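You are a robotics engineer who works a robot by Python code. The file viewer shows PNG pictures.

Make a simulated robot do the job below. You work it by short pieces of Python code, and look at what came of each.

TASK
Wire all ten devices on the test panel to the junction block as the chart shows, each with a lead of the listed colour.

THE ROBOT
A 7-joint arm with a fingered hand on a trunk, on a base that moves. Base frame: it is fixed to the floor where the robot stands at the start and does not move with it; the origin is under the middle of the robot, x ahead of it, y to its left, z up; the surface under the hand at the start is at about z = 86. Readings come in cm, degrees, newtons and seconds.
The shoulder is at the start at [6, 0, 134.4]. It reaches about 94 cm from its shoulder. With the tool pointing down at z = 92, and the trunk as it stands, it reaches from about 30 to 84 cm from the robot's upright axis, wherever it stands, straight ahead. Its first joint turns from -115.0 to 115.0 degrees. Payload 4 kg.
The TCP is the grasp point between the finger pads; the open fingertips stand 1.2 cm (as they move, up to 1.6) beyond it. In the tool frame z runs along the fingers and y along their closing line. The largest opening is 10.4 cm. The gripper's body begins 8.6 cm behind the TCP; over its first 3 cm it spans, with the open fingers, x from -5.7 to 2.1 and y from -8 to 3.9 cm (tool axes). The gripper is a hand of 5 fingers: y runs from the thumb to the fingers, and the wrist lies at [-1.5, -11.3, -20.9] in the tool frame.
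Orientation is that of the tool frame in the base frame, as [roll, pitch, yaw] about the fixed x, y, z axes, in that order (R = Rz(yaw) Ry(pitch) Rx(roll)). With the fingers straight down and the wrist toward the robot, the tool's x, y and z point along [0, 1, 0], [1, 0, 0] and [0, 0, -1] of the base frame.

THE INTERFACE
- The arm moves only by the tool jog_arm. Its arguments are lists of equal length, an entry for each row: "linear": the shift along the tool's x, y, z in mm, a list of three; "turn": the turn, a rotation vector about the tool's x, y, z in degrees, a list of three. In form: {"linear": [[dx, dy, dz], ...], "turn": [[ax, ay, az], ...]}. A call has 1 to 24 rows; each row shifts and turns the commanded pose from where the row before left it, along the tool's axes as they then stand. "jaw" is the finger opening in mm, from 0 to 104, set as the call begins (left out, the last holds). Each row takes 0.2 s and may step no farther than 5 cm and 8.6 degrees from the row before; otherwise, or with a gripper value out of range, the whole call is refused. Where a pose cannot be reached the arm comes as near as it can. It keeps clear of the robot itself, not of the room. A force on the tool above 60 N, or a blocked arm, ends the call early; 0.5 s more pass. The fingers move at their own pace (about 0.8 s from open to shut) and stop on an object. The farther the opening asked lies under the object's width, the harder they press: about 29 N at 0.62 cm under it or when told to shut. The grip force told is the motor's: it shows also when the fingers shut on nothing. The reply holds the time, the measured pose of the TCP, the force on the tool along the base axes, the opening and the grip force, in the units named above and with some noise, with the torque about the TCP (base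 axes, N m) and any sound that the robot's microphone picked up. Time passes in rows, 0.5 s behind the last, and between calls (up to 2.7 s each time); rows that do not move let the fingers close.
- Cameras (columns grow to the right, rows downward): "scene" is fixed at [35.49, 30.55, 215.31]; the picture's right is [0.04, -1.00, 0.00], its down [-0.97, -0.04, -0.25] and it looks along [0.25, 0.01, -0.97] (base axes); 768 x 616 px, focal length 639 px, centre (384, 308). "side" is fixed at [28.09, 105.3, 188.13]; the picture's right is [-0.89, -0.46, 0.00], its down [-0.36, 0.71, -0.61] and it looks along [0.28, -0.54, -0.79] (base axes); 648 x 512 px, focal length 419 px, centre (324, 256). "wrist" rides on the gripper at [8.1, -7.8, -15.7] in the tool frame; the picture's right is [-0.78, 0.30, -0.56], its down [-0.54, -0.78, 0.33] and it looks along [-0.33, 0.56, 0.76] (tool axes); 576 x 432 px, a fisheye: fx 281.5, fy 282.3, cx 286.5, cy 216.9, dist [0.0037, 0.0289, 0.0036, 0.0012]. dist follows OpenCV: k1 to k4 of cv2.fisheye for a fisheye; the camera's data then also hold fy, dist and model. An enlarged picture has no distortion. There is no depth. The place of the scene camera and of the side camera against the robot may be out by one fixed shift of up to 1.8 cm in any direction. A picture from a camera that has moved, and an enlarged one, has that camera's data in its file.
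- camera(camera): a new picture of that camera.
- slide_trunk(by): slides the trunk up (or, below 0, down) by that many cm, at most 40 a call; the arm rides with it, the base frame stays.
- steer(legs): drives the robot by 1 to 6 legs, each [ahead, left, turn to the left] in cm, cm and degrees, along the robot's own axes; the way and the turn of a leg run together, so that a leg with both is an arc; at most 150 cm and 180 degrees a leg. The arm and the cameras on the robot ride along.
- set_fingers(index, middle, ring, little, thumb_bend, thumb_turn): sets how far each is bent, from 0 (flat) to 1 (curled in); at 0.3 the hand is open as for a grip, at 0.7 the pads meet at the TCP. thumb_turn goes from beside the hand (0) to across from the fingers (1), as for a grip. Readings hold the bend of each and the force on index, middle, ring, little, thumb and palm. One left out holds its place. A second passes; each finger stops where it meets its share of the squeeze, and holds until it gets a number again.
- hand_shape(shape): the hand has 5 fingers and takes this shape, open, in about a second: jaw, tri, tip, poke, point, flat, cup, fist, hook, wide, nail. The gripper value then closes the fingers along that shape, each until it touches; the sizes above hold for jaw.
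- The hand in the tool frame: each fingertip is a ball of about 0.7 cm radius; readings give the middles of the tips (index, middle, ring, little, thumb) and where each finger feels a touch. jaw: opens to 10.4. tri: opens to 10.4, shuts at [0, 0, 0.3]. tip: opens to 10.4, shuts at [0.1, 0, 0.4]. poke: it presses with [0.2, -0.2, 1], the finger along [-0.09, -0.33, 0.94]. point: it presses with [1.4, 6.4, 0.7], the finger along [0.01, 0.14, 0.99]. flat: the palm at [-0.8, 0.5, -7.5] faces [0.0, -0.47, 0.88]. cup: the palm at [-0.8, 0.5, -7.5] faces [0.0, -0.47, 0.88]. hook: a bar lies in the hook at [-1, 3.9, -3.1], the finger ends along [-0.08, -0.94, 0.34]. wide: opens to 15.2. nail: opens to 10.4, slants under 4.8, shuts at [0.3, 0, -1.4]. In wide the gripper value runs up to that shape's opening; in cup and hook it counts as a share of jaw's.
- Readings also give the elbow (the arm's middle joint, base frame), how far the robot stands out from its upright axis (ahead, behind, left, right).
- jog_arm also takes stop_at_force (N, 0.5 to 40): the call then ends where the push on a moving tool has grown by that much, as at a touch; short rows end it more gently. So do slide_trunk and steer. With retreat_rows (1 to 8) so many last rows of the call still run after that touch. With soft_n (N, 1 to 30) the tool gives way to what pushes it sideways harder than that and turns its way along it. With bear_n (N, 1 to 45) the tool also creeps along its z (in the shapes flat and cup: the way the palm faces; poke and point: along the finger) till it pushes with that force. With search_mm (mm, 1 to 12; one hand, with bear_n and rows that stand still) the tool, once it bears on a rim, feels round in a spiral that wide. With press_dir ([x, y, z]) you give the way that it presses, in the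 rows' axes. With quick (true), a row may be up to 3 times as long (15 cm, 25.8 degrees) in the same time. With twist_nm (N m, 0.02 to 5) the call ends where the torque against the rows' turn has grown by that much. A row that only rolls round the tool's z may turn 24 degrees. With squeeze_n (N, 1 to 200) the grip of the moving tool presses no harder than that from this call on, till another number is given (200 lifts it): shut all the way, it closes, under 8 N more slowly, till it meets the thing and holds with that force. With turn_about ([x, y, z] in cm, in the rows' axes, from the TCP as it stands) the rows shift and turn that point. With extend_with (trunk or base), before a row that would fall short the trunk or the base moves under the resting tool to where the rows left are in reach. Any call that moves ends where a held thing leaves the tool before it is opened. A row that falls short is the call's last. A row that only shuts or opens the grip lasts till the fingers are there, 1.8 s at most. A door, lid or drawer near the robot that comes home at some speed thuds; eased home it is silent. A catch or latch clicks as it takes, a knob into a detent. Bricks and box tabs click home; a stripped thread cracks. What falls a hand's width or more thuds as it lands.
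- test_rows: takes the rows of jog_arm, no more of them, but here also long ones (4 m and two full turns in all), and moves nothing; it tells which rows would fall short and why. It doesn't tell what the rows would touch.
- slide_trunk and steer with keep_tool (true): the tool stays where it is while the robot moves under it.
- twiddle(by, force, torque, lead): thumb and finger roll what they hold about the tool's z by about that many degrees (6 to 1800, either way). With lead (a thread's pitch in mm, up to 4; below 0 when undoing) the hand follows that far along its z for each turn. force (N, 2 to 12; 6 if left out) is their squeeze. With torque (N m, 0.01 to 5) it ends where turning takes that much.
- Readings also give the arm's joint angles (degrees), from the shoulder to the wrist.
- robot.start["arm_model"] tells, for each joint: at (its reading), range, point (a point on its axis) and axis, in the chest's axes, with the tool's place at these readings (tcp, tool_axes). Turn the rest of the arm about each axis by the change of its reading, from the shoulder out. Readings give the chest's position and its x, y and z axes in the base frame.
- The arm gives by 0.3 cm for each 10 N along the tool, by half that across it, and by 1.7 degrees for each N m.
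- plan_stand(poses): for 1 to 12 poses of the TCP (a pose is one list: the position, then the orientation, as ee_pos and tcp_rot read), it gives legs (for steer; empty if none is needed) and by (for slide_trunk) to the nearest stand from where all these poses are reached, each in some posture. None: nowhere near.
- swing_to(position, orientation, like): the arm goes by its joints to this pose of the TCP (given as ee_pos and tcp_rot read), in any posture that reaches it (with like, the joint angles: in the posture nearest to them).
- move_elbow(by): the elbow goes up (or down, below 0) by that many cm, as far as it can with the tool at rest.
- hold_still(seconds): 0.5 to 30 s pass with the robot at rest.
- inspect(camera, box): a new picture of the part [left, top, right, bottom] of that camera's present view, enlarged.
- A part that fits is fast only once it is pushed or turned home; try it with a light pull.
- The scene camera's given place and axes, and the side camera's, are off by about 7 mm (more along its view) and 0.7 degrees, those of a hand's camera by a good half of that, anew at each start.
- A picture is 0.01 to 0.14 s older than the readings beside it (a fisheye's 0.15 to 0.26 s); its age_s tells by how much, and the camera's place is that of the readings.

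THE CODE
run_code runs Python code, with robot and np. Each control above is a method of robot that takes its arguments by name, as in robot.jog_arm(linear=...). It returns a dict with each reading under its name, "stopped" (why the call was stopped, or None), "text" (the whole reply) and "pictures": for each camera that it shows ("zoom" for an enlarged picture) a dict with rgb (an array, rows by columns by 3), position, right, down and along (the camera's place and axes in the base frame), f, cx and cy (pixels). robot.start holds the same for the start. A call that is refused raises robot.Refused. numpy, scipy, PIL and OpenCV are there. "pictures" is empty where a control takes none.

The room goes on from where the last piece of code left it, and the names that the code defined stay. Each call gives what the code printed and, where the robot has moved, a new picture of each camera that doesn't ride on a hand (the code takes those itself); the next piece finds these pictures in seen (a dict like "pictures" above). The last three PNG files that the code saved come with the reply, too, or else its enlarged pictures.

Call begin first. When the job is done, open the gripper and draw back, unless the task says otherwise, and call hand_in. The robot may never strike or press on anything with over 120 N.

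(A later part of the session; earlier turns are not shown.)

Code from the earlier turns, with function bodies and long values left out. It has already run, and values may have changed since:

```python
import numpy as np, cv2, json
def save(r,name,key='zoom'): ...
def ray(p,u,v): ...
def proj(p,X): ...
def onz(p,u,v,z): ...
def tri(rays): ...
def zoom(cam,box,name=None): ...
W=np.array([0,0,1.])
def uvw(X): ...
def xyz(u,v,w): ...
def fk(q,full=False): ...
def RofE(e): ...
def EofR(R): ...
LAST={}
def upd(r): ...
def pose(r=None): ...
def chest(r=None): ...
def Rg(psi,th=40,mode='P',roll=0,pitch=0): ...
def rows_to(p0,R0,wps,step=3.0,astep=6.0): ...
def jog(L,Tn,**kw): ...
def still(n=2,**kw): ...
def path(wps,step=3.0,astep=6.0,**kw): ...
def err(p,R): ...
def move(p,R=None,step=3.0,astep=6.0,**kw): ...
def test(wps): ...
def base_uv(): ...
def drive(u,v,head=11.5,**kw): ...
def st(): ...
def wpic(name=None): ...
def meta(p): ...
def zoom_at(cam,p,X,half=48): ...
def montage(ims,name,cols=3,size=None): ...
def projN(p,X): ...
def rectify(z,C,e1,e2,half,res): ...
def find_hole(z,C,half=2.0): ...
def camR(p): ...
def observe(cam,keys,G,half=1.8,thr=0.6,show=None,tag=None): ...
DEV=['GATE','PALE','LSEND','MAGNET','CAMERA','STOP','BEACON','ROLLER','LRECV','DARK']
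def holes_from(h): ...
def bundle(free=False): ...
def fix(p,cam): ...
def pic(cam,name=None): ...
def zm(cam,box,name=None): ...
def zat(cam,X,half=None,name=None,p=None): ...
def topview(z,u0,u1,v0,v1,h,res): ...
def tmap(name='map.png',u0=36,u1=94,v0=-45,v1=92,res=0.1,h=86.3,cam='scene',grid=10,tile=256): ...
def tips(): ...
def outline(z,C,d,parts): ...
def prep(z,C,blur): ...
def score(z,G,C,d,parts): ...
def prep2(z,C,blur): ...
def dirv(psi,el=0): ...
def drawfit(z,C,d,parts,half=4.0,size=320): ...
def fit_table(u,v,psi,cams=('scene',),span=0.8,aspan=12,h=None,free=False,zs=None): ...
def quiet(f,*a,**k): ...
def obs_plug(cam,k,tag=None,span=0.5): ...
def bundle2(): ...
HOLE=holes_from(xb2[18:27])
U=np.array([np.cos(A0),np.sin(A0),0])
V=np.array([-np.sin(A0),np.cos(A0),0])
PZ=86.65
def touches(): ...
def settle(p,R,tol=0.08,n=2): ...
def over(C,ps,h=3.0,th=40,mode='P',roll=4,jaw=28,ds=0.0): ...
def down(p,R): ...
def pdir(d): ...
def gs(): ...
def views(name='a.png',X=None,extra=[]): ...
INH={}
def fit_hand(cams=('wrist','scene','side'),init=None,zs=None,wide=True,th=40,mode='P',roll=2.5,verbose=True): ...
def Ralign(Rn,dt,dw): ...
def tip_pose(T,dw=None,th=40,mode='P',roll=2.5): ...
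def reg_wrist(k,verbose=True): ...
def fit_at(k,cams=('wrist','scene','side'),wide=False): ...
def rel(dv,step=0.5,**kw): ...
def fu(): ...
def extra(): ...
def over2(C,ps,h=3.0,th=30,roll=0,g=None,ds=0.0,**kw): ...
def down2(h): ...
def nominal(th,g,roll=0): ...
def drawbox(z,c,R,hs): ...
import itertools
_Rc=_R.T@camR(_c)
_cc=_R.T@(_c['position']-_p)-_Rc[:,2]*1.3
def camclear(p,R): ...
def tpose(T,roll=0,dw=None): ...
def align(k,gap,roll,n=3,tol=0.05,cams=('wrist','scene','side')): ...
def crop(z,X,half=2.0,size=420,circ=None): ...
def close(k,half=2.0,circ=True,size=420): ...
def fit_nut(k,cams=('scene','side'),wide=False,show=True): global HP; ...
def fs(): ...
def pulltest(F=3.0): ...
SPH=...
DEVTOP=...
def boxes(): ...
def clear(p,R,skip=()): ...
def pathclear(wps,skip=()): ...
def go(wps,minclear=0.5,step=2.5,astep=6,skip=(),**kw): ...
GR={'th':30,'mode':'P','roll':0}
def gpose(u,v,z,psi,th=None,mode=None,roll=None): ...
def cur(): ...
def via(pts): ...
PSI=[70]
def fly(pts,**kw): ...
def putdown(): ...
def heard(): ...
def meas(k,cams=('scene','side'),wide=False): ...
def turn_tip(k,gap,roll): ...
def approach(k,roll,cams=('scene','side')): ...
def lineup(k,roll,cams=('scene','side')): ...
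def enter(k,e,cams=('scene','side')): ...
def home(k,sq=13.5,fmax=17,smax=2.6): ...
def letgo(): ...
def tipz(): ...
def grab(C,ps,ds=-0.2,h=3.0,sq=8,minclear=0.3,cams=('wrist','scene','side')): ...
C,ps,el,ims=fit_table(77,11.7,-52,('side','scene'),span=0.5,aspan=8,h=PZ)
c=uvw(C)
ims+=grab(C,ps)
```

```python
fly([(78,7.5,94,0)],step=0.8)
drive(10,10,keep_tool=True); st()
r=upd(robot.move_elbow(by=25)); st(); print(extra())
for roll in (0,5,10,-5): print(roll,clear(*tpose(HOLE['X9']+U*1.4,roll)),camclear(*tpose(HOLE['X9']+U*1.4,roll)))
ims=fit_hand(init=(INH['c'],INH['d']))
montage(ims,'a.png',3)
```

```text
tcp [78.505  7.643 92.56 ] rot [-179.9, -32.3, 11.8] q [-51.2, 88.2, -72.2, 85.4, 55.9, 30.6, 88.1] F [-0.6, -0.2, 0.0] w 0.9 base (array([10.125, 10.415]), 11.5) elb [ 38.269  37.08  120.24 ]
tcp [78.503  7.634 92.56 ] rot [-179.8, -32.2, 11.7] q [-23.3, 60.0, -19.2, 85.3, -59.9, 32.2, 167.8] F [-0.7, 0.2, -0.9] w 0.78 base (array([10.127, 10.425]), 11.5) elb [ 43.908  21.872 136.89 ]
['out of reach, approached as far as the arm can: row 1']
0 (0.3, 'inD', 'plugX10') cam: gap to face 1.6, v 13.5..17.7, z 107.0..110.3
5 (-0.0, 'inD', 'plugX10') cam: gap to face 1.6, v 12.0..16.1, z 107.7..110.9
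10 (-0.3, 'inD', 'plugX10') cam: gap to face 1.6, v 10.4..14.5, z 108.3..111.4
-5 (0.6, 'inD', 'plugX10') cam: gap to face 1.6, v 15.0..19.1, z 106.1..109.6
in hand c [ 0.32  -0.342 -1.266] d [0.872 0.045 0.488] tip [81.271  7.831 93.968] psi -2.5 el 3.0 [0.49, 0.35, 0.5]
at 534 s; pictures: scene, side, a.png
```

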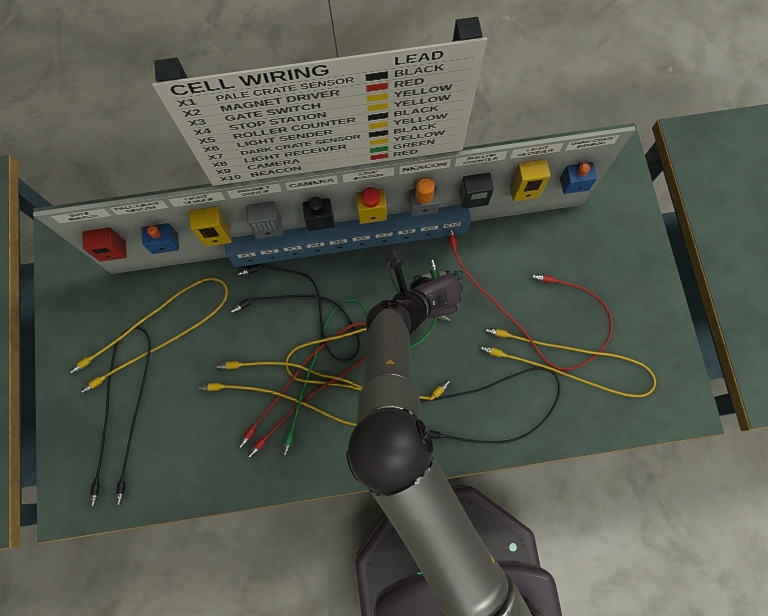

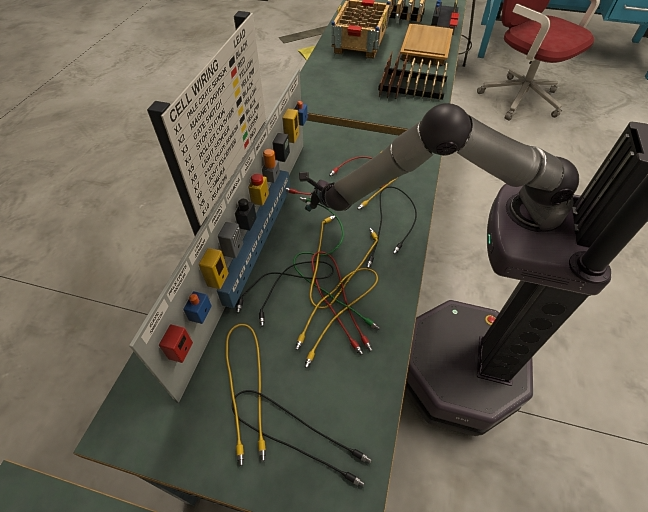

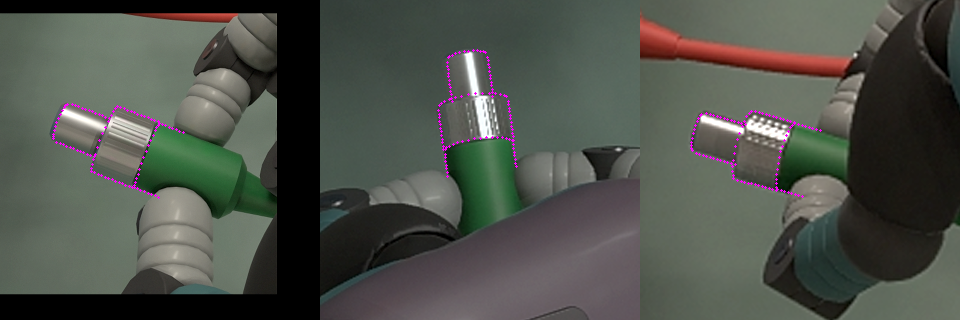

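```python
r=upd(robot.move_elbow(by=-3)); st()
for roll in (0,5,-5): print(roll,clear(*tpose(HOLE['X9']+U*1.4,roll)),camclear(*tpose(HOLE['X9']+U*1.4,roll)))
ims=approach('X9',-3); st()
e,ims2=lineup('X9',-3)
ok,s=enter('X9',e); fs()
montage(ims+ims2+close('X9',size=320),'a.png',4)
```

```text
tcp [78.485  7.647 92.53 ] rot [-180.0, -32.3, 11.9] q [-33.1, 64.2, -34.4, 85.5, -37.2, 24.8, 154.0] F [0.3, 0.0, -0.8] w 0.78 base (array([10.127, 10.425]), 11.5) elb [ 42.821  27.297 134.32 ]
0 (0.0, 'inD', 'plugX10') cam: gap to face 0.4, v 13.2..17.4, z 106.8..110.3
5 (-0.3, 'inD', 'plugX10') cam: gap to face 0.4, v 11.7..15.9, z 107.5..110.8
-5 (0.3, 'cam', 'STOP') cam: gap to face 0.4, v 14.7..18.9, z 105.9..109.6
final (0.2, 'inD', 'plugX10') cam: gap to face 0.4, v 14.1..18.3, z 106.3..109.9
  tip-hole [-2.03  0.17  0.07] dir 3.7 4.3 [0.49, 0.63, 0.43]
  in hand [ 0.36  -0.206 -1.248] [ 0.908 -0.022  0.418] F [-0.465 -0.22  -0.35 ]
tcp [82.87   7.072 90.05 ] rot [176.8, -29.0, 15.5] q [-26.7, 70.3, -30.1, 72.2, -36.3, 31.2, 145.9] F [0.5, 0.0, -0.6] w 0.8 base (array([10.127, 10.425]), 11.5) elb [ 45.458  24.95  130.72 ]
  tip-hole [-1.1   0.07  0.05] dir 1.2 -1.1 [0.57, 0.41]
  tip-hole [-0.29 -0.   -0.04] dir 1.5 -1.6 [0.48, 0.31]
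  rim at 0.18 [-2.563  0.35  -0.41 ]
F [-2.563  0.35  -0.41 ] ff 10.4 10.8 0.0 shear 0.06 -0.02 tcp [84.885  6.989 90.42 ] []
at 545 s; pictures: scene, side, a.png
```

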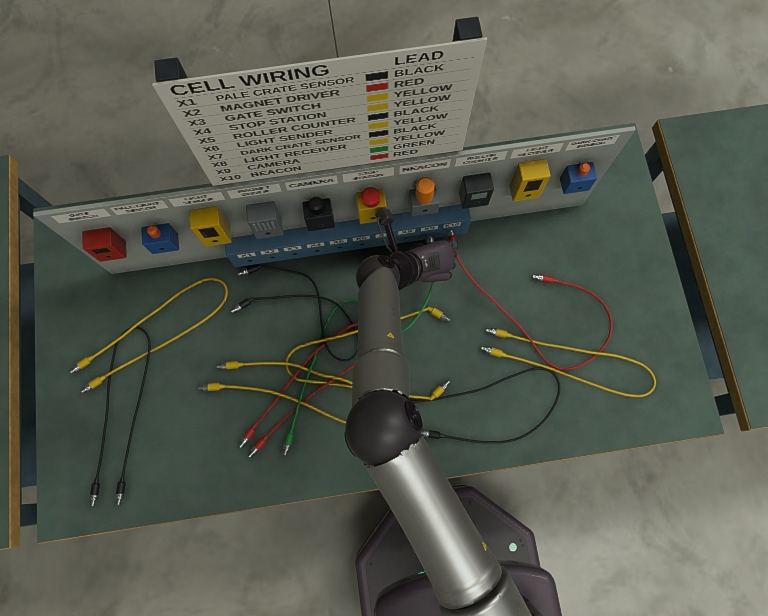

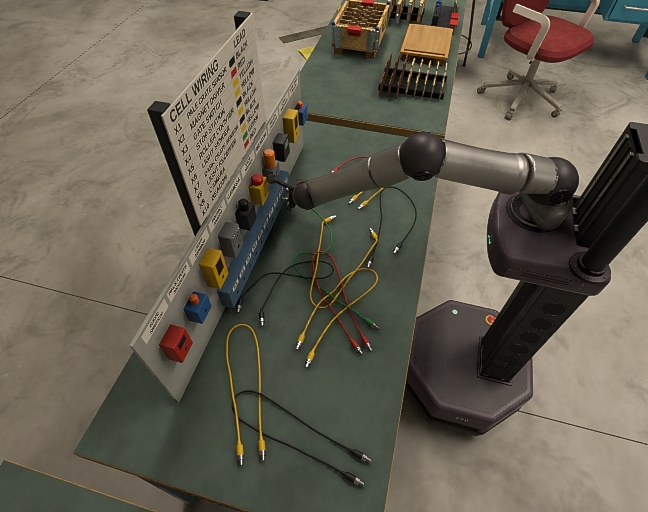

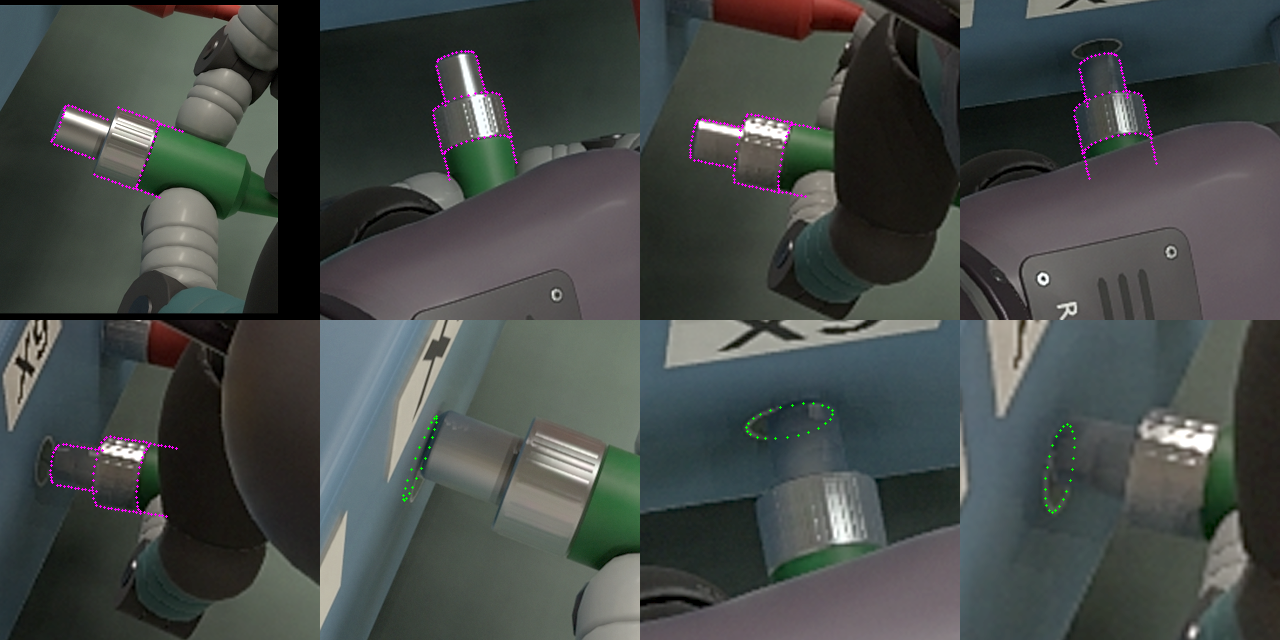

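```python
e,d,s,ims=meas('X9'); p,R=pose(); print(INH,camclear(p,R)); print(camclear(p+U*1.5,R))
for roll in (-3,0,3,6): print(roll,clear(*tpose(HOLE['X9']+U*1.4,roll)),camclear(*tpose(HOLE['X9']+U*1.4,roll)))
X=HOLE['X9']-U*3+W*1.5-V*2
montage([zat('wrist',X,half=90)['rgb'],zat('scene',X,half=32)['rgb'],zat('side',X+W*8,half=40)['rgb']]+ims,'a.png',3,(426,340))
```

```text
tip-hole [ 0.01 -0.12  0.09] dir 1.0 -1.3 [0.37, 0.27]
{'c': array([ 0.242, -0.124, -1.225]), 'd': array([ 0.899, -0.032,  0.437])} cam: gap to face 0.0, v 14.3..18.4, z 106.3..110.1
cam: gap to face -1.5, v 14.3..18.4, z 106.3..110.1
-3 (-1.4, 'cam', 'STOP') cam: gap to face -1.1, v 14.4..18.5, z 106.3..110.0
0 (-1.2, 'cam', 'STOP') cam: gap to face -1.1, v 13.5..17.6, z 106.8..110.4
3 (-0.5, 'cam', 'STOP') cam: gap to face -1.1, v 12.6..16.7, z 107.2..110.7
6 (-0.1, 'inD', 'plugX10') cam: gap to face -1.1, v 11.7..15.8, z 107.6..111.0
at 545 s; pictures: a.png
```

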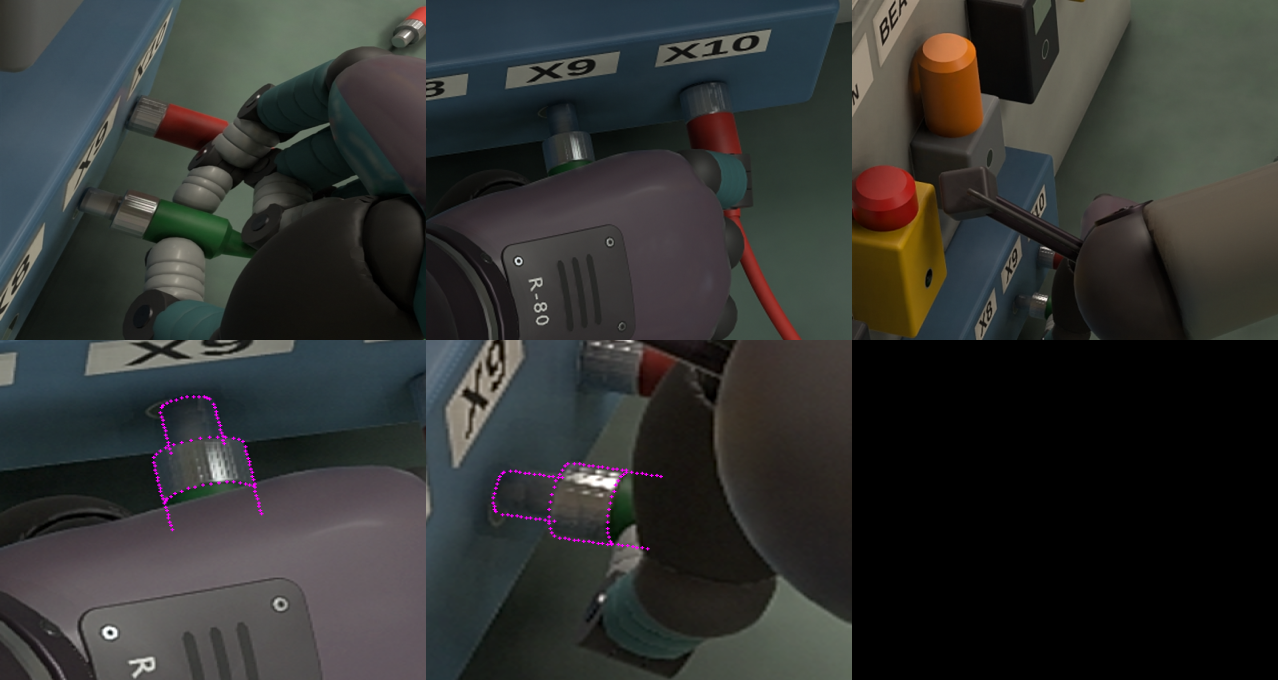

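```python
_g3=np.array([p_ for p_ in itertools.product(np.linspace(-1,1,7),repeat=3) if np.abs(p_).max()>0.99])
CAMPTS=_cc+(_g3*[1.35,1.35,0.95])@_Rc.T
DEVBOX={'GATE':108.5,'PALE':108,'LSEND':111.5,'MAGNET':110,'CAMERA':108.7,'STOP':108.9,'BEACON':106.9,'ROLLER':109.4,'LRECV':111.5,'DARK':107.7}
def camgap(p,R):
    X=(p+CAMPTS@R.T)@np.array([U,V,W]).T; best=(99,'')
    B=[b for b in boxes() if b[0] not in DEV]
    for k in DEV:
        v=uvw(HOLE[k])[1]; B.append((k,[87.77,v-2.55,102.3],[92,v+2.55,DEVBOX[k]])); B.append((k+'top',[88.1,v-1.6,105],[92,v+1.6,DEVTOP[k]]))
    for b,lo,hi in B:
        D=np.maximum(np.array(lo)-X,X-np.array(hi)); d=np.where(D.max(1)>0,np.linalg.norm(np.maximum(D,0),axis=1),D.max(1)).min()
        if d<best[0]: best=(round(float(d),2),b)
    return best
SPH=[s_ for s_ in SPH if s_[0]!='cam']
_clear0=clear
def clear(p,R,skip=()):
    a=_clear0(p,R,skip); b=camgap(p,R); return a if a[0]<b[0] else (b[0],'cam',b[1])
def rolls(k,rs=range(-20,11,2)):
    out=[]
    for r_ in rs:
        P_=tpose(HOLE[k]+U*1.7,r_); out.append((r_,camgap(*P_)[0],_clear0(*P_)[0]))
    return out
rel(-U*1.2,step=0.3); still(2)
print(rolls('X9',range(-6,13,2)))
```

```text
[(-6, -1.09, 0.6), (-4, -0.95, 0.5), (-2, -0.8, 0.4), (0, -0.66, 0.3), (2, -0.51, 0.1), (4, -0.09, 0.0), (6, 0.53, -0.1), (8, 1.18, -0.2), (10, 0.58, -0.4), (12, 0.05, -0.5)]
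at 547 s; pictures: scene, side
```

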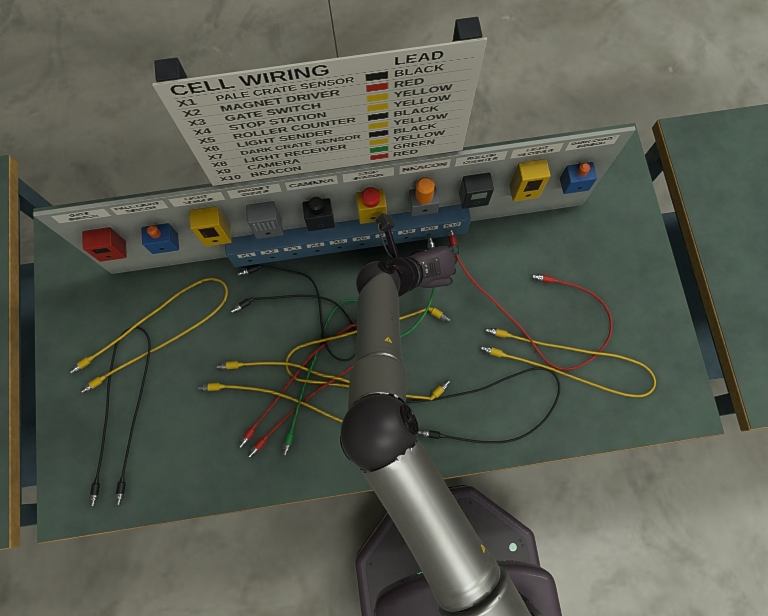

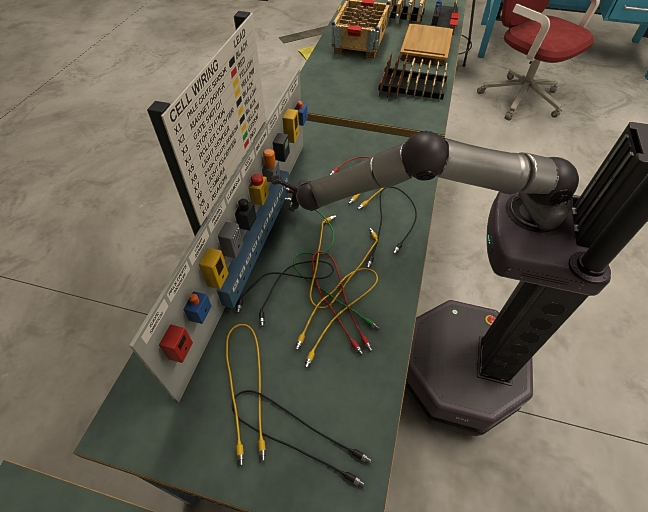

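```python
SPH=[(n,(0.3,2.85,-3),r_) if n=='inD' else (n,c_,r_) for n,c_,r_ in SPH]
def turn_tip(k,gap,roll):
    p,R=tpose(HOLE[k]-U*gap,roll); c=clear(p,R)
    if c[0]<0.0: raise RuntimeError(f'too close {c}')
    move(p,R,step=0.5,astep=2); still(2)
def getin(k,e,cams=('scene','side'),n=4):
    p,R=pose(); cg=camgap(p+U*(1.7-e[0]),R); print('  camera at depth',cg)
    if cg[0]<0.2: raise RuntimeError('camera would touch')
    for i in range(n):
        ok,s=enter(k,e,cams)
        if ok: return True
        e,d,sc_,ims=meas(k,cams)
        if e[0]>0.22: return True
        rel(-U*(s+0.15)); e=np.array([-0.15,e[1]*1.1,e[2]*1.1])
    return False
e,ims2=lineup('X9',7)
ok=getin('X9',e+np.array([0,-0.03,0])); fs(); e,b,ims3=fit_nut('X9')
montage(ims2+ims3+close('X9',size=320),'a.png',4)
```

```text
tip-hole [-0.92 -0.26  0.1 ] dir -2.9 -0.1 [0.58, 0.38]
  tip-hole [-0.89  0.03 -0.12] dir 0.4 1.3 [0.59, 0.39]
  tip-hole [-0.34  0.04  0.1 ] dir -0.3 -0.0 [0.53, 0.31]
  tip-hole [-0.4  -0.04 -0.07] dir 0.2 -0.4 [0.54, 0.33]
  tip-hole [-0.32  0.18 -0.  ] dir 1.9 -0.2 [0.52, 0.34]
  tip-hole [-0.38 -0.    0.05] dir 2.5 -0.1 [0.53, 0.33]
  camera at depth (1.18, 'STOP')
  rim at -0.06 [-1.304  0.557  0.15 ]
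  tip-hole [-0.15 -0.02  0.03] dir 1.9 -0.1 [0.48, 0.34]
  rim at 0.18 [-2.503  1.42   1.04 ]
  tip-hole [ 0.05 -0.04 -0.1 ] dir 0.1 -3.5 [0.4, 0.31]
  rim at 0.18 [-1.919  0.594  0.51 ]
  tip-hole [ 0.04 -0.03 -0.06] dir 0.2 -1.6 [0.4, 0.33]
  rim at 0.18 [-1.727  1.126  0.44 ]
  tip-hole [ 0.05  0.13 -0.03] dir 3.5 -0.9 [0.38, 0.31]
F [-1.367  0.795 -0.9  ] ff 7.4 7.3 0.0 shear 0.30 -0.42 tcp [84.871  7.217 90.16 ] []
tip-hole [-0.11   0.103 -0.212] body [-0.14  -0.061] dir 4.4 -2.7 -2.7 [0.51, 0.38]
at 572 s; pictures: scene, side, a.png
```

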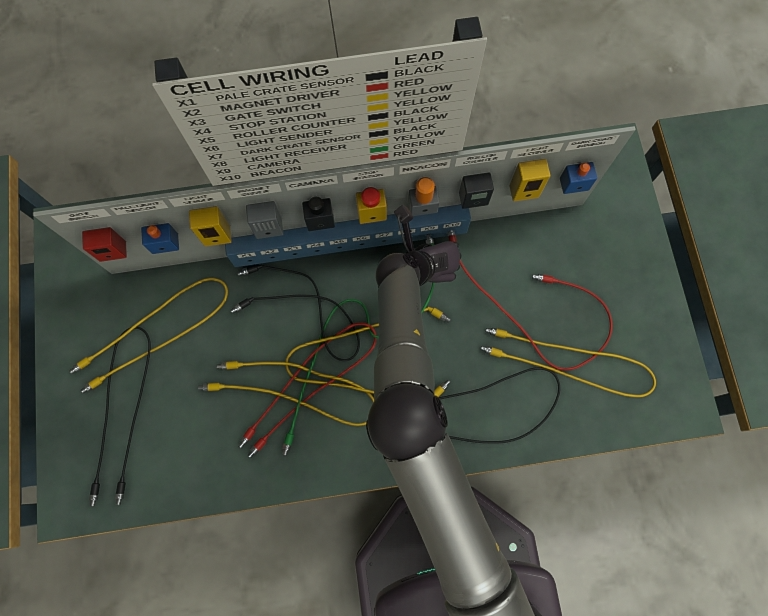

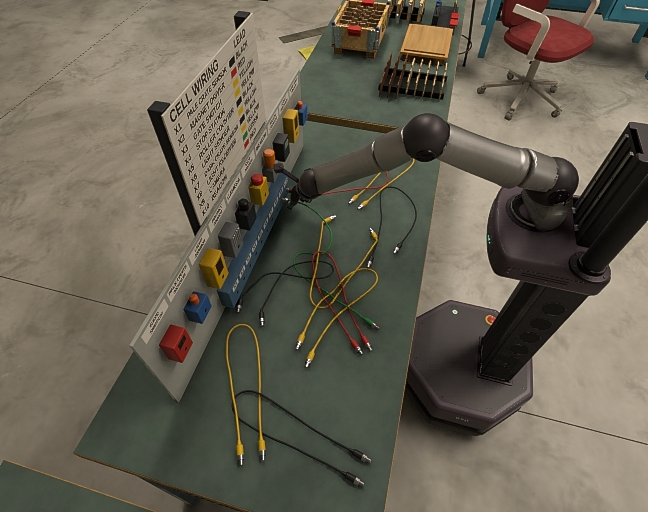

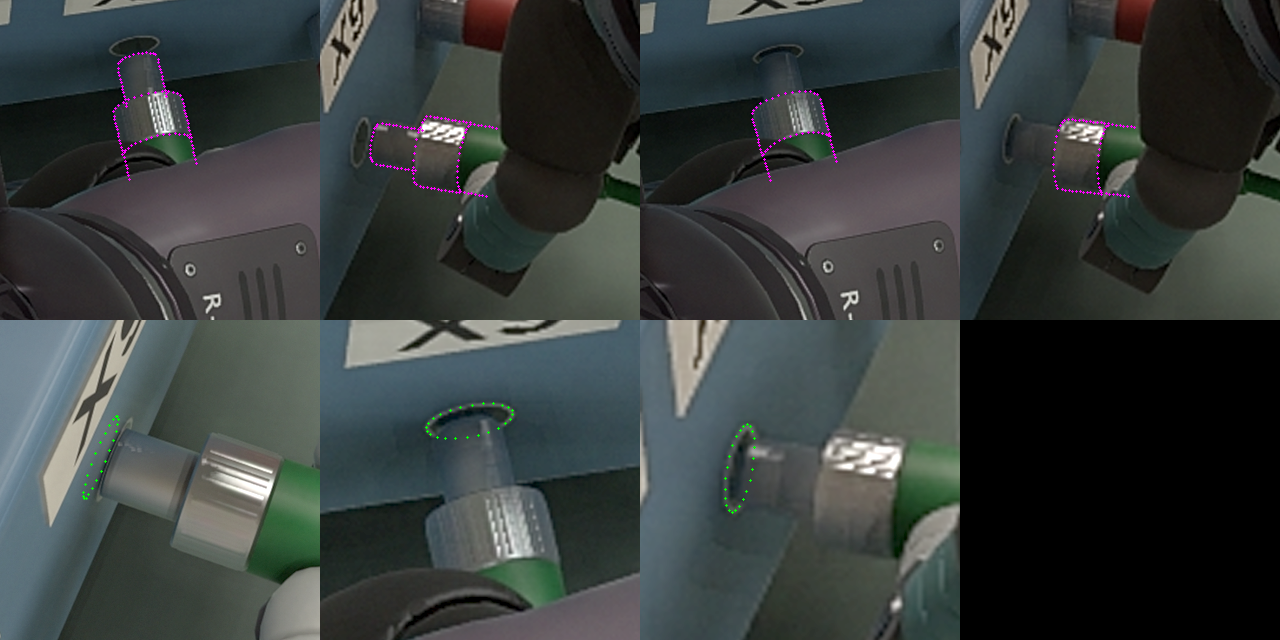

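```python
for i in range(2): still(4); gs(); print(fu())
rel(-U*0.4,step=0.2); still(4); gs(); print(fu())
e,d,s_,ims=meas('X9')
X=HOLE['X9']-U*3+W*1.0-V*2.5
montage([zat('wrist',X,half=70)['rgb'],crop(zat('scene',X),X,5),crop(zat('side',X),X,5)],'a.png',3,(426,426))
```

```text
t 573.3 w 0.87 ff [7.3, 0.0, 0.0, 0.0, 7.4, 0.1] tips [0.31, 1.1, -1.3] [0.12, -1.37, -1.51] ['touch: [[0.26, 0.63, -1.41], -, -, -, [0.23, -0.74, -1.5]]'] F [-0.24, 0.19, -0.46]
[-0.196  0.235 -0.46 ]
t 574.2 w 0.87 ff [7.4, 0.0, 0.1, 0.0, 7.5, 0.1] tips [0.31, 1.1, -1.3] [0.12, -1.37, -1.51] ['touch: [[0.35, 0.58, -1.36], -, -, -, [0.16, -0.8, -1.48]]'] F [0.1, 0.01, -0.27]
[ 0.1   -0.011 -0.27 ]
t 576.1 w 0.86 ff [7.1, 0.0, 0.1, 0.0, 7.0, 0.1] tips [0.31, 1.1, -1.3] [0.12, -1.37, -1.51] ['touch: [[0.26, 0.63, -1.35], -, -, -, [0.16, -0.75, -1.51]]'] F [-0.05, -0.03, -0.11]
[-0.055 -0.019 -0.11 ]
  tip-hole [-0.69  0.08 -0.18] dir 2.5 -3.6 [0.56, 0.34]
at 576 s; pictures: scene, side, a.png
```

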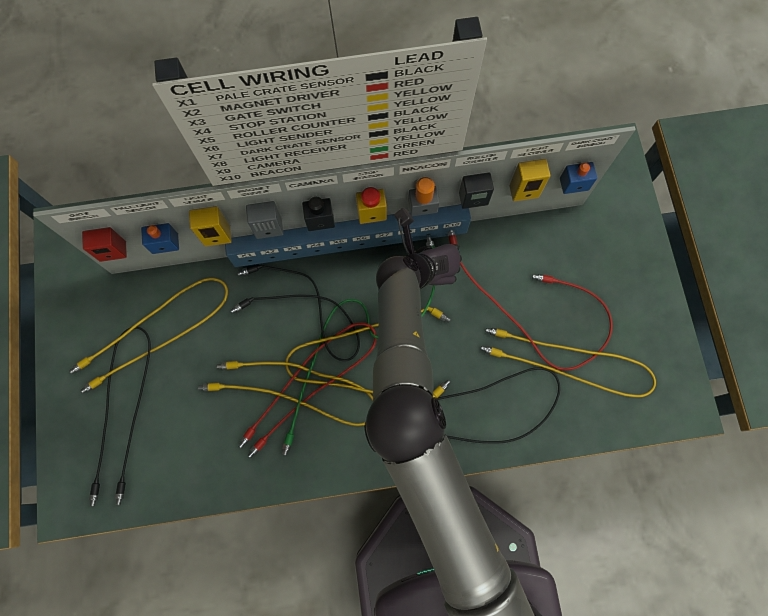

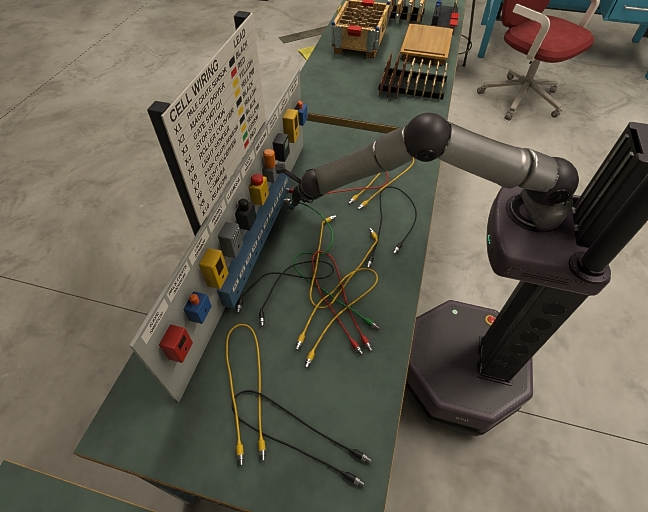

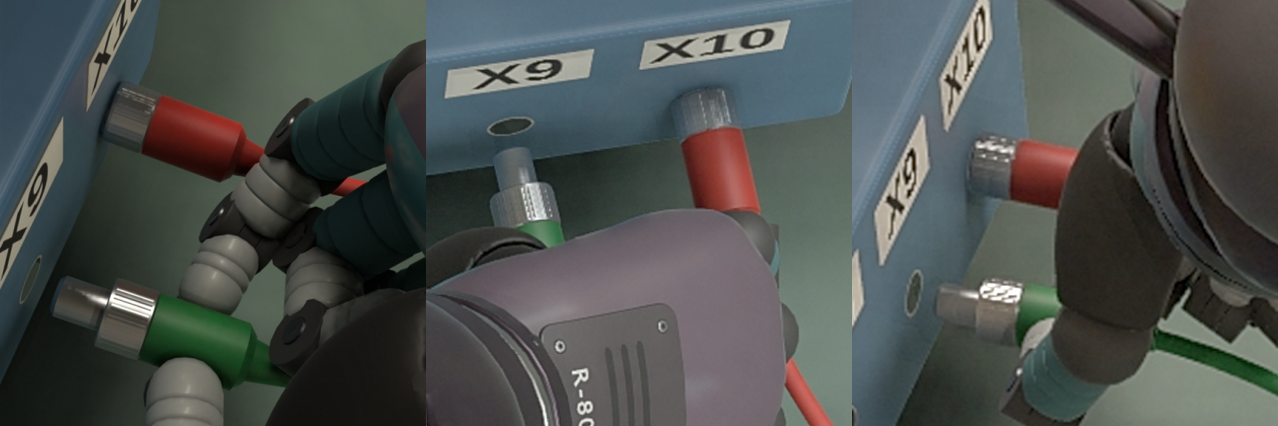

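```python
def getin(k,e,cams=('scene','side'),n=6):
    p,R=pose(); cg=camgap(p+U*(1.7-e[0]),R); print('  camera at depth',cg)
    if cg[0]<0.2: raise RuntimeError('camera would touch')
    for i in range(n):
        for j in range(3):
            if np.hypot(e[1],e[2])<0.05 and e[0]>-0.5: break
            rel(-U*(e[0]+0.25)-V*e[1]*0.85-W*e[2]*0.85,step=0.15); still(3); e,d,sc_,ims=meas(k,cams)
        rel(U*(0.3-e[0])-V*e[1]*0.7-W*e[2]*0.7,step=0.06); still(4); f=fu(); print('  try',i,'F',f.round(1),end='')
        e,d,sc_,ims=meas(k,cams)
        if e[0]>0.2 and np.hypot(e[1],e[2])<0.2: return True
        if f[0]>-1.2 and e[0]>0.1: return True
        rel(-U*0.55-V*e[1]*0.9-W*e[2]*0.9,step=0.15); still(3); e,d,sc_,ims=meas(k,cams)
    return False
turn_tip('X9',0.7,7); e,d,s_,ims=meas('X9')
ok=getin('X9',e); fs(); e,b,ims3=fit_nut('X9')
montage(ims3+close('X9',size=320),'a.png',5,(256,256))
```

```text
tip-hole [-0.6   0.02 -0.1 ] dir -0.1 0.8 [0.64, 0.41]
  camera at depth (1.21, 'STOP')
  tip-hole [-0.25 -0.03 -0.01] dir -0.2 0.7 [0.58, 0.38]
  try 0 F [-5.1 -0.2 -0.8]  tip-hole [ 0.11 -0.04 -0.2 ] dir 0.6 1.2 [0.47, 0.38]
  tip-hole [-0.14 -0.21  0.33] dir -4.1 2.9 [0.54, 0.37]
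  tip-hole [-0.25 -0.09 -0.06] dir -3.9 1.6 [0.59, 0.37]
  tip-hole [-0.28  0.14  0.03] dir -2.1 2.2 [0.59, 0.39]
  tip-hole [-0.28  0.04  0.02] dir -1.9 3.3 [0.57, 0.37]
  try 1 F [-4.4 -0.5 -0.7]  tip-hole [0.12 0.16 0.07] dir 3.5 7.1 [0.46, 0.39]
  tip-hole [-0.24 -0.25 -0.04] dir -3.2 1.5 [0.58, 0.37]
  tip-hole [-0.32 -0.02 -0.03] dir -3.5 1.5 [0.59, 0.39]
  try 2 F [-3.5 -0.8 -0.3]  tip-hole [ 0.12  0.18 -0.04] dir 2.6 6.6 [0.46, 0.38]
  tip-hole [-0.24 -0.04 -0.03] dir -1.8 2.5 [0.59, 0.38]
  try 3 F [-2.8  0.3 -0.2]  tip-hole [ 0.15 -0.05 -0.22] dir -1.5 -3.2 [0.45, 0.32]
  tip-hole [-0.19 -0.09  0.09] dir -3.0 0.4 [0.57, 0.37]
  tip-hole [-0.28  0.04 -0.04] dir -2.6 0.3 [0.57, 0.36]
  tip-hole [-0.18 -0.06  0.03] dir -2.5 0.3 [0.58, 0.36]
  tip-hole [-0.35  0.08  0.01] dir -0.8 0.1 [0.59, 0.37]
  try 4 F [-5.7 -0.5 -0.4]  tip-hole [0.14 0.18 0.01] dir 4.7 5.6 [0.45, 0.37]
  tip-hole [-0.24 -0.22  0.  ] dir -3.9 0.5 [0.58, 0.35]
  tip-hole [-0.25  0.09 -0.01] dir -2.4 0.1 [0.57, 0.37]
  tip-hole [-0.3  -0.02  0.02] dir -2.9 -0.3 [0.58, 0.34]
  try 5 F [-2.6 -0.7 -0.8]  tip-hole [ 0.22 -0.04 -0.09] dir -0.9 -3.0 [0.41, 0.27]
F [-2.6   -0.664 -0.77 ] ff 13.9 12.1 0.0 shear 0.15 -0.38 tcp [85.506  7.32  90.29 ] []
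tip-hole [ 0.218 -0.021 -0.149] body [0.002 0.09 ] dir -0.4 -4.3 -4.3 [0.57, 0.36]
at 621 s; pictures: scene, side, a.png
```

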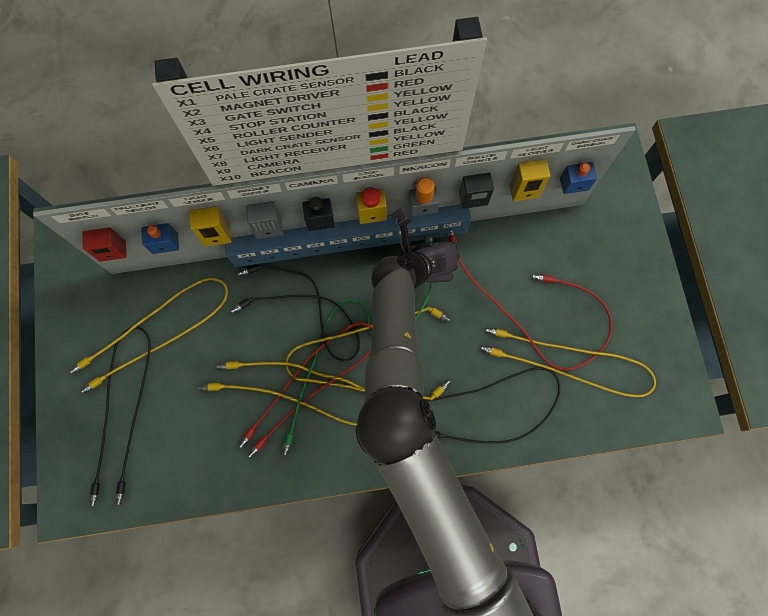

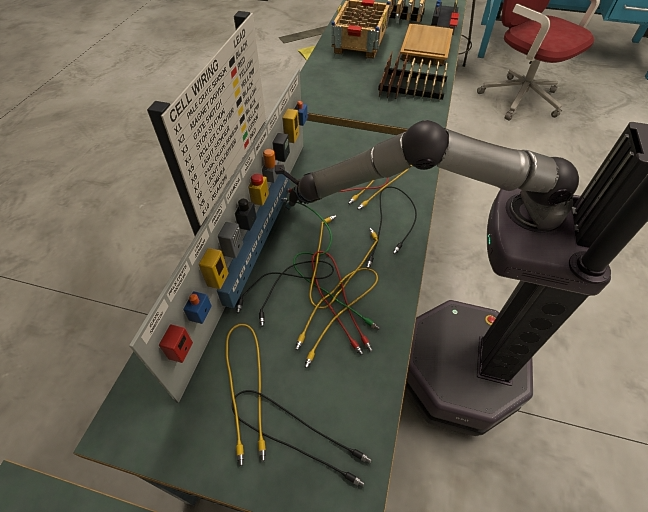

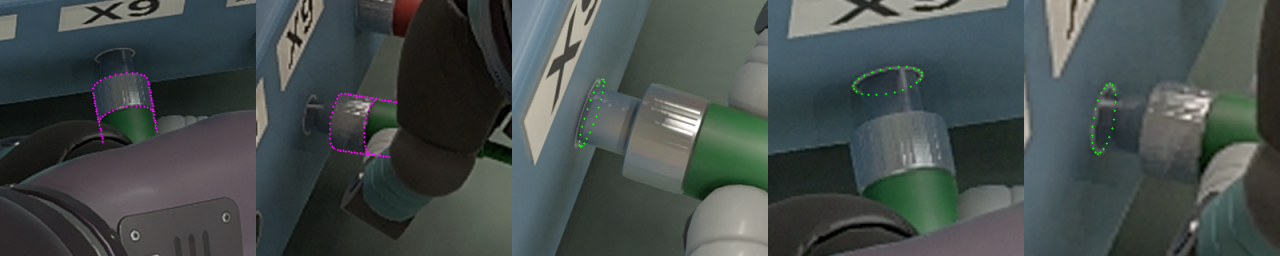

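```python
still(2,jaw=0,squeeze_n=8)
for i in range(4):
    rel(U*0.12-V*b[1]*0.7-W*b[2]*0.7,step=0.05); still(4); fs(); e,b,ims3=fit_nut('X9')
    if e[0]>0.42 or fu()[0]<-6: break
st(); montage(ims3+close('X9',size=320),'a.png',5,(256,256))
```

```text
F [-6.234  0.868  1.   ] ff 11.8 9.0 0.0 shear 0.12 -0.27 tcp [85.567  7.369 90.19 ] []
tip-hole [ 0.303 -0.011 -0.065] body [ 0.048 -0.133] dir -1.1 1.2 1.2 [0.55, 0.33]
tcp [85.567  7.369 90.19 ] rot [-172.5, -29.3, 7.0] q [-19.1, 69.8, -23.2, 64.8, -28.9, 33.4, 139.0] F [-6.6, -0.3, 1.6] w 0.81 base (array([10.127, 10.425]), 11.5) elb [ 47.145  20.789 131.31 ]
at 623 s; pictures: scene, side, a.png
```

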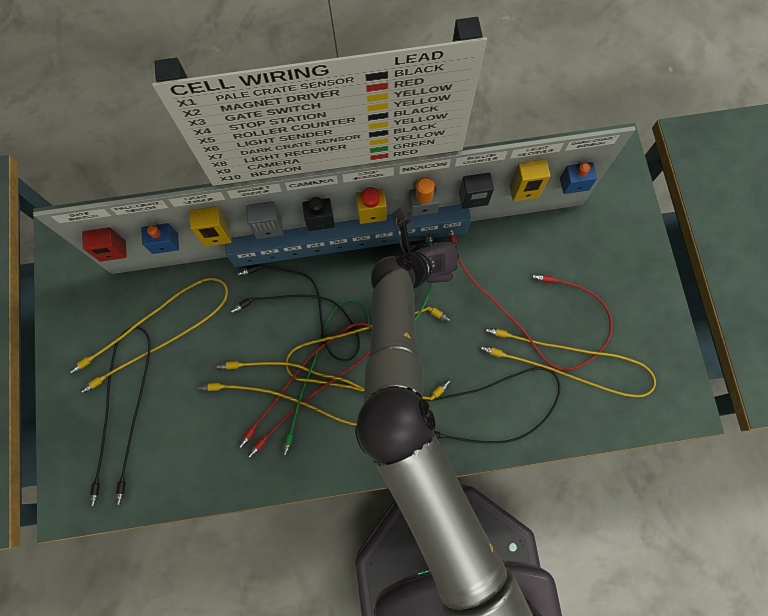

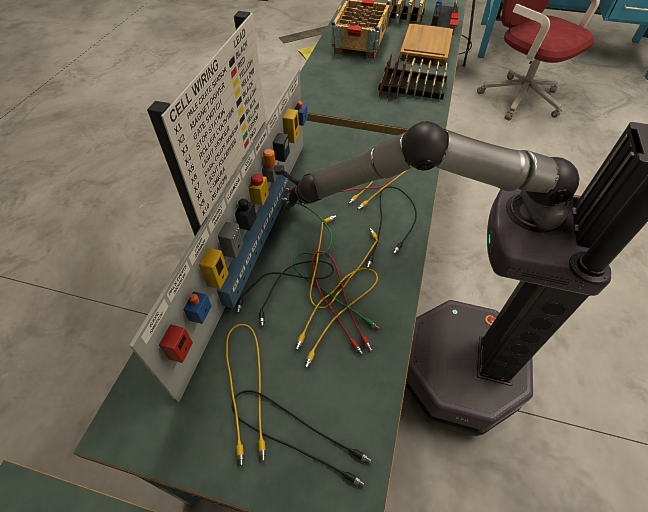

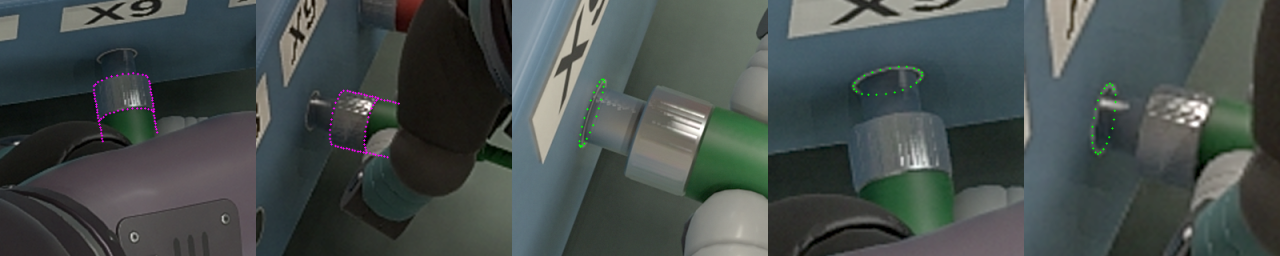

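```python
for i in range(3): still(4); gs(); print(fu(),LAST['ft_torque'])
p,R=pose(); print(camgap(p,R),_clear0(p,R))
X=HOLE['X9']-U*2.5+W*1.0-V*2.5
montage([zat('wrist',X,half=60)['rgb'],crop(zat('scene',X),X,5),crop(zat('side',X),X,5)],'a.png',3,(426,426))
```

```text
t 624.2 w 0.81 ff [11.7, 0.0, 0.0, 0.0, 9.1, 0.0] tips [0.32, 0.93, -1.39] [0.18, -1.41, -1.47] ['touch: [[0.36, 0.57, -1.33], -, -, -, [0.2, -0.79, -1.5]]'] F [-6.2, -0.13, 1.03]
[-6.096  1.136  1.03 ] [-0.04, -0.1, -0.09]
t 625.2 w 0.82 ff [11.6, 0.0, 0.0, 0.0, 9.0, 0.1] tips [0.32, 0.93, -1.39] [0.18, -1.41, -1.47] ['touch: [[0.27, 0.68, -1.46], -, -, -, [0.2, -0.76, -1.56]]'] F [-6.31, -0.22, 1.0]
[-6.222  1.07   1.   ] [-0.03, -0.08, -0.1]
t 626.1 w 0.82 ff [11.8, 0.1, 0.1, 0.0, 9.0, 0.0] tips [0.32, 0.93, -1.39] [0.19, -1.3, -1.48] ['touch: [[0.34, 0.72, -1.31], -, -, -, [0.25, -0.74, -1.51]]'] F [-6.18, 0.27, 0.84]
[-5.995  1.524  0.84 ] [-0.05, -0.1, -0.14]
(1.95, 'STOP') (0.0, 'inD', 'plugX10')
at 626 s; pictures: scene, side, a.png
```

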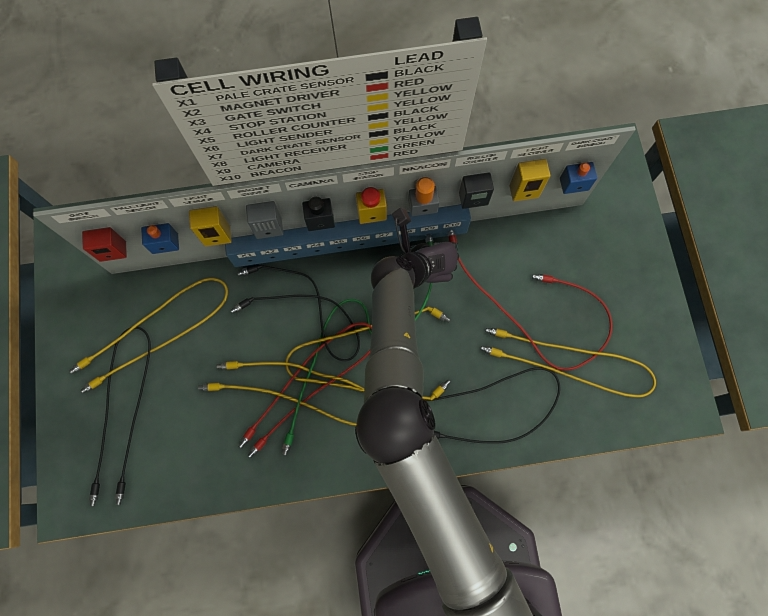

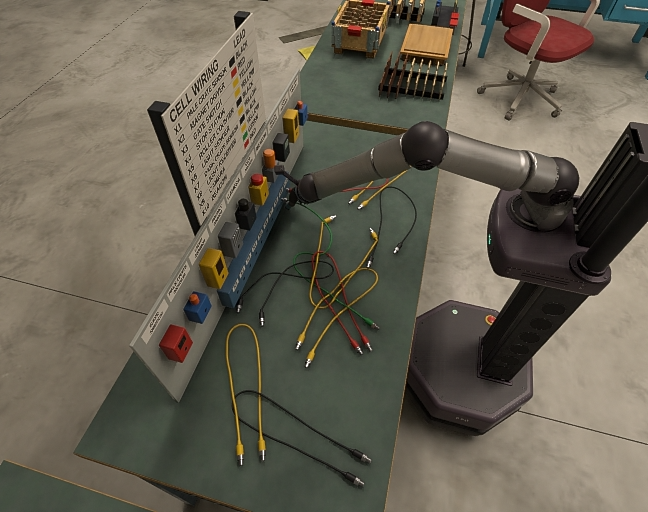

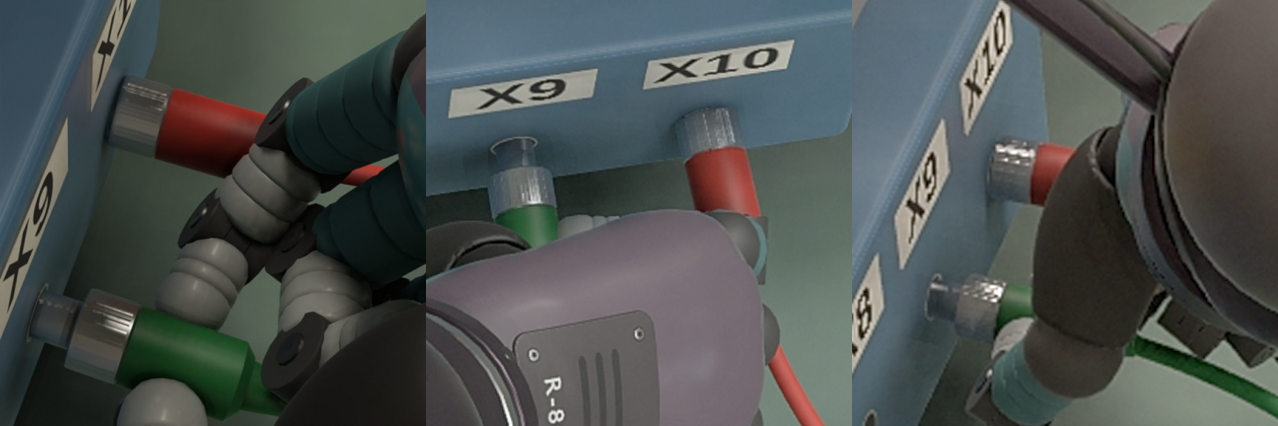

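```python
def pivot(axis,deg,pt=None,astep=1.5):
    "turn the hand about a world axis through the grip point"
    p,R=pose(); t=np.array(LAST['fingertips']); g=(t[0]+t[4])/2 if pt is None else pt
    n=int(np.ceil(abs(deg)/astep)); rv=(R.T@axis*deg/n).tolist()
    r=jog([[0,0,0]]*n,[rv]*n,turn_about=[float(x) for x in g]); still(3); return r
still(2,jaw=0,squeeze_n=5); rel(-U*0.15); still(3); fs()
pivot(-V,8,pt=INH['c']); fs(); 
INH['d']=pose()[1].T@U
e,b,ims=fit_nut('X9'); print(camgap(*pose()))
pivot(U,-10,pt=INH['c']); fs(); e,b,ims3=fit_nut('X9'); p,R=pose(); print(camgap(p+U*1.5,R),_clear0(p+U*1.5,R),INH, LAST['ft_torque'])
montage(ims3+close('X9',size=320),'a.png',5,(256,256))
```

```text
F [-2.667  0.535 -0.5  ] ff 7.6 6.2 0.0 shear 0.02 -0.46 tcp [85.516  7.42  90.18 ] []
F [-0.527 -0.125 -0.97 ] ff 4.2 3.7 0.1 shear 0.07 -0.45 tcp [85.559  7.329 90.37 ] []
tip-hole [ 0.28  -0.039 -0.371] body [ 0.053 -0.057] dir -1.6 -5.7 -5.7 [0.6, 0.38]
(4.28, 'BEACONtop')
F [-1.944 -0.259 -0.95 ] ff 6.1 5.7 0.0 shear 0.07 -0.02 tcp [85.522  7.204 90.37 ] []
tip-hole [ 0.264 -0.007 -0.227] body [ 0.02  -0.058] dir -0.5 -3.1 -3.1 [0.61, 0.3]
(2.25, 'STOP') (0.5, 'inD', 'plugX10') {'c': array([ 0.114, -0.112, -1.238]), 'd': array([ 0.756, -0.001,  0.655])} [0.03, 0.0, 0.0]
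at 633 s; pictures: scene, side, a.png
```

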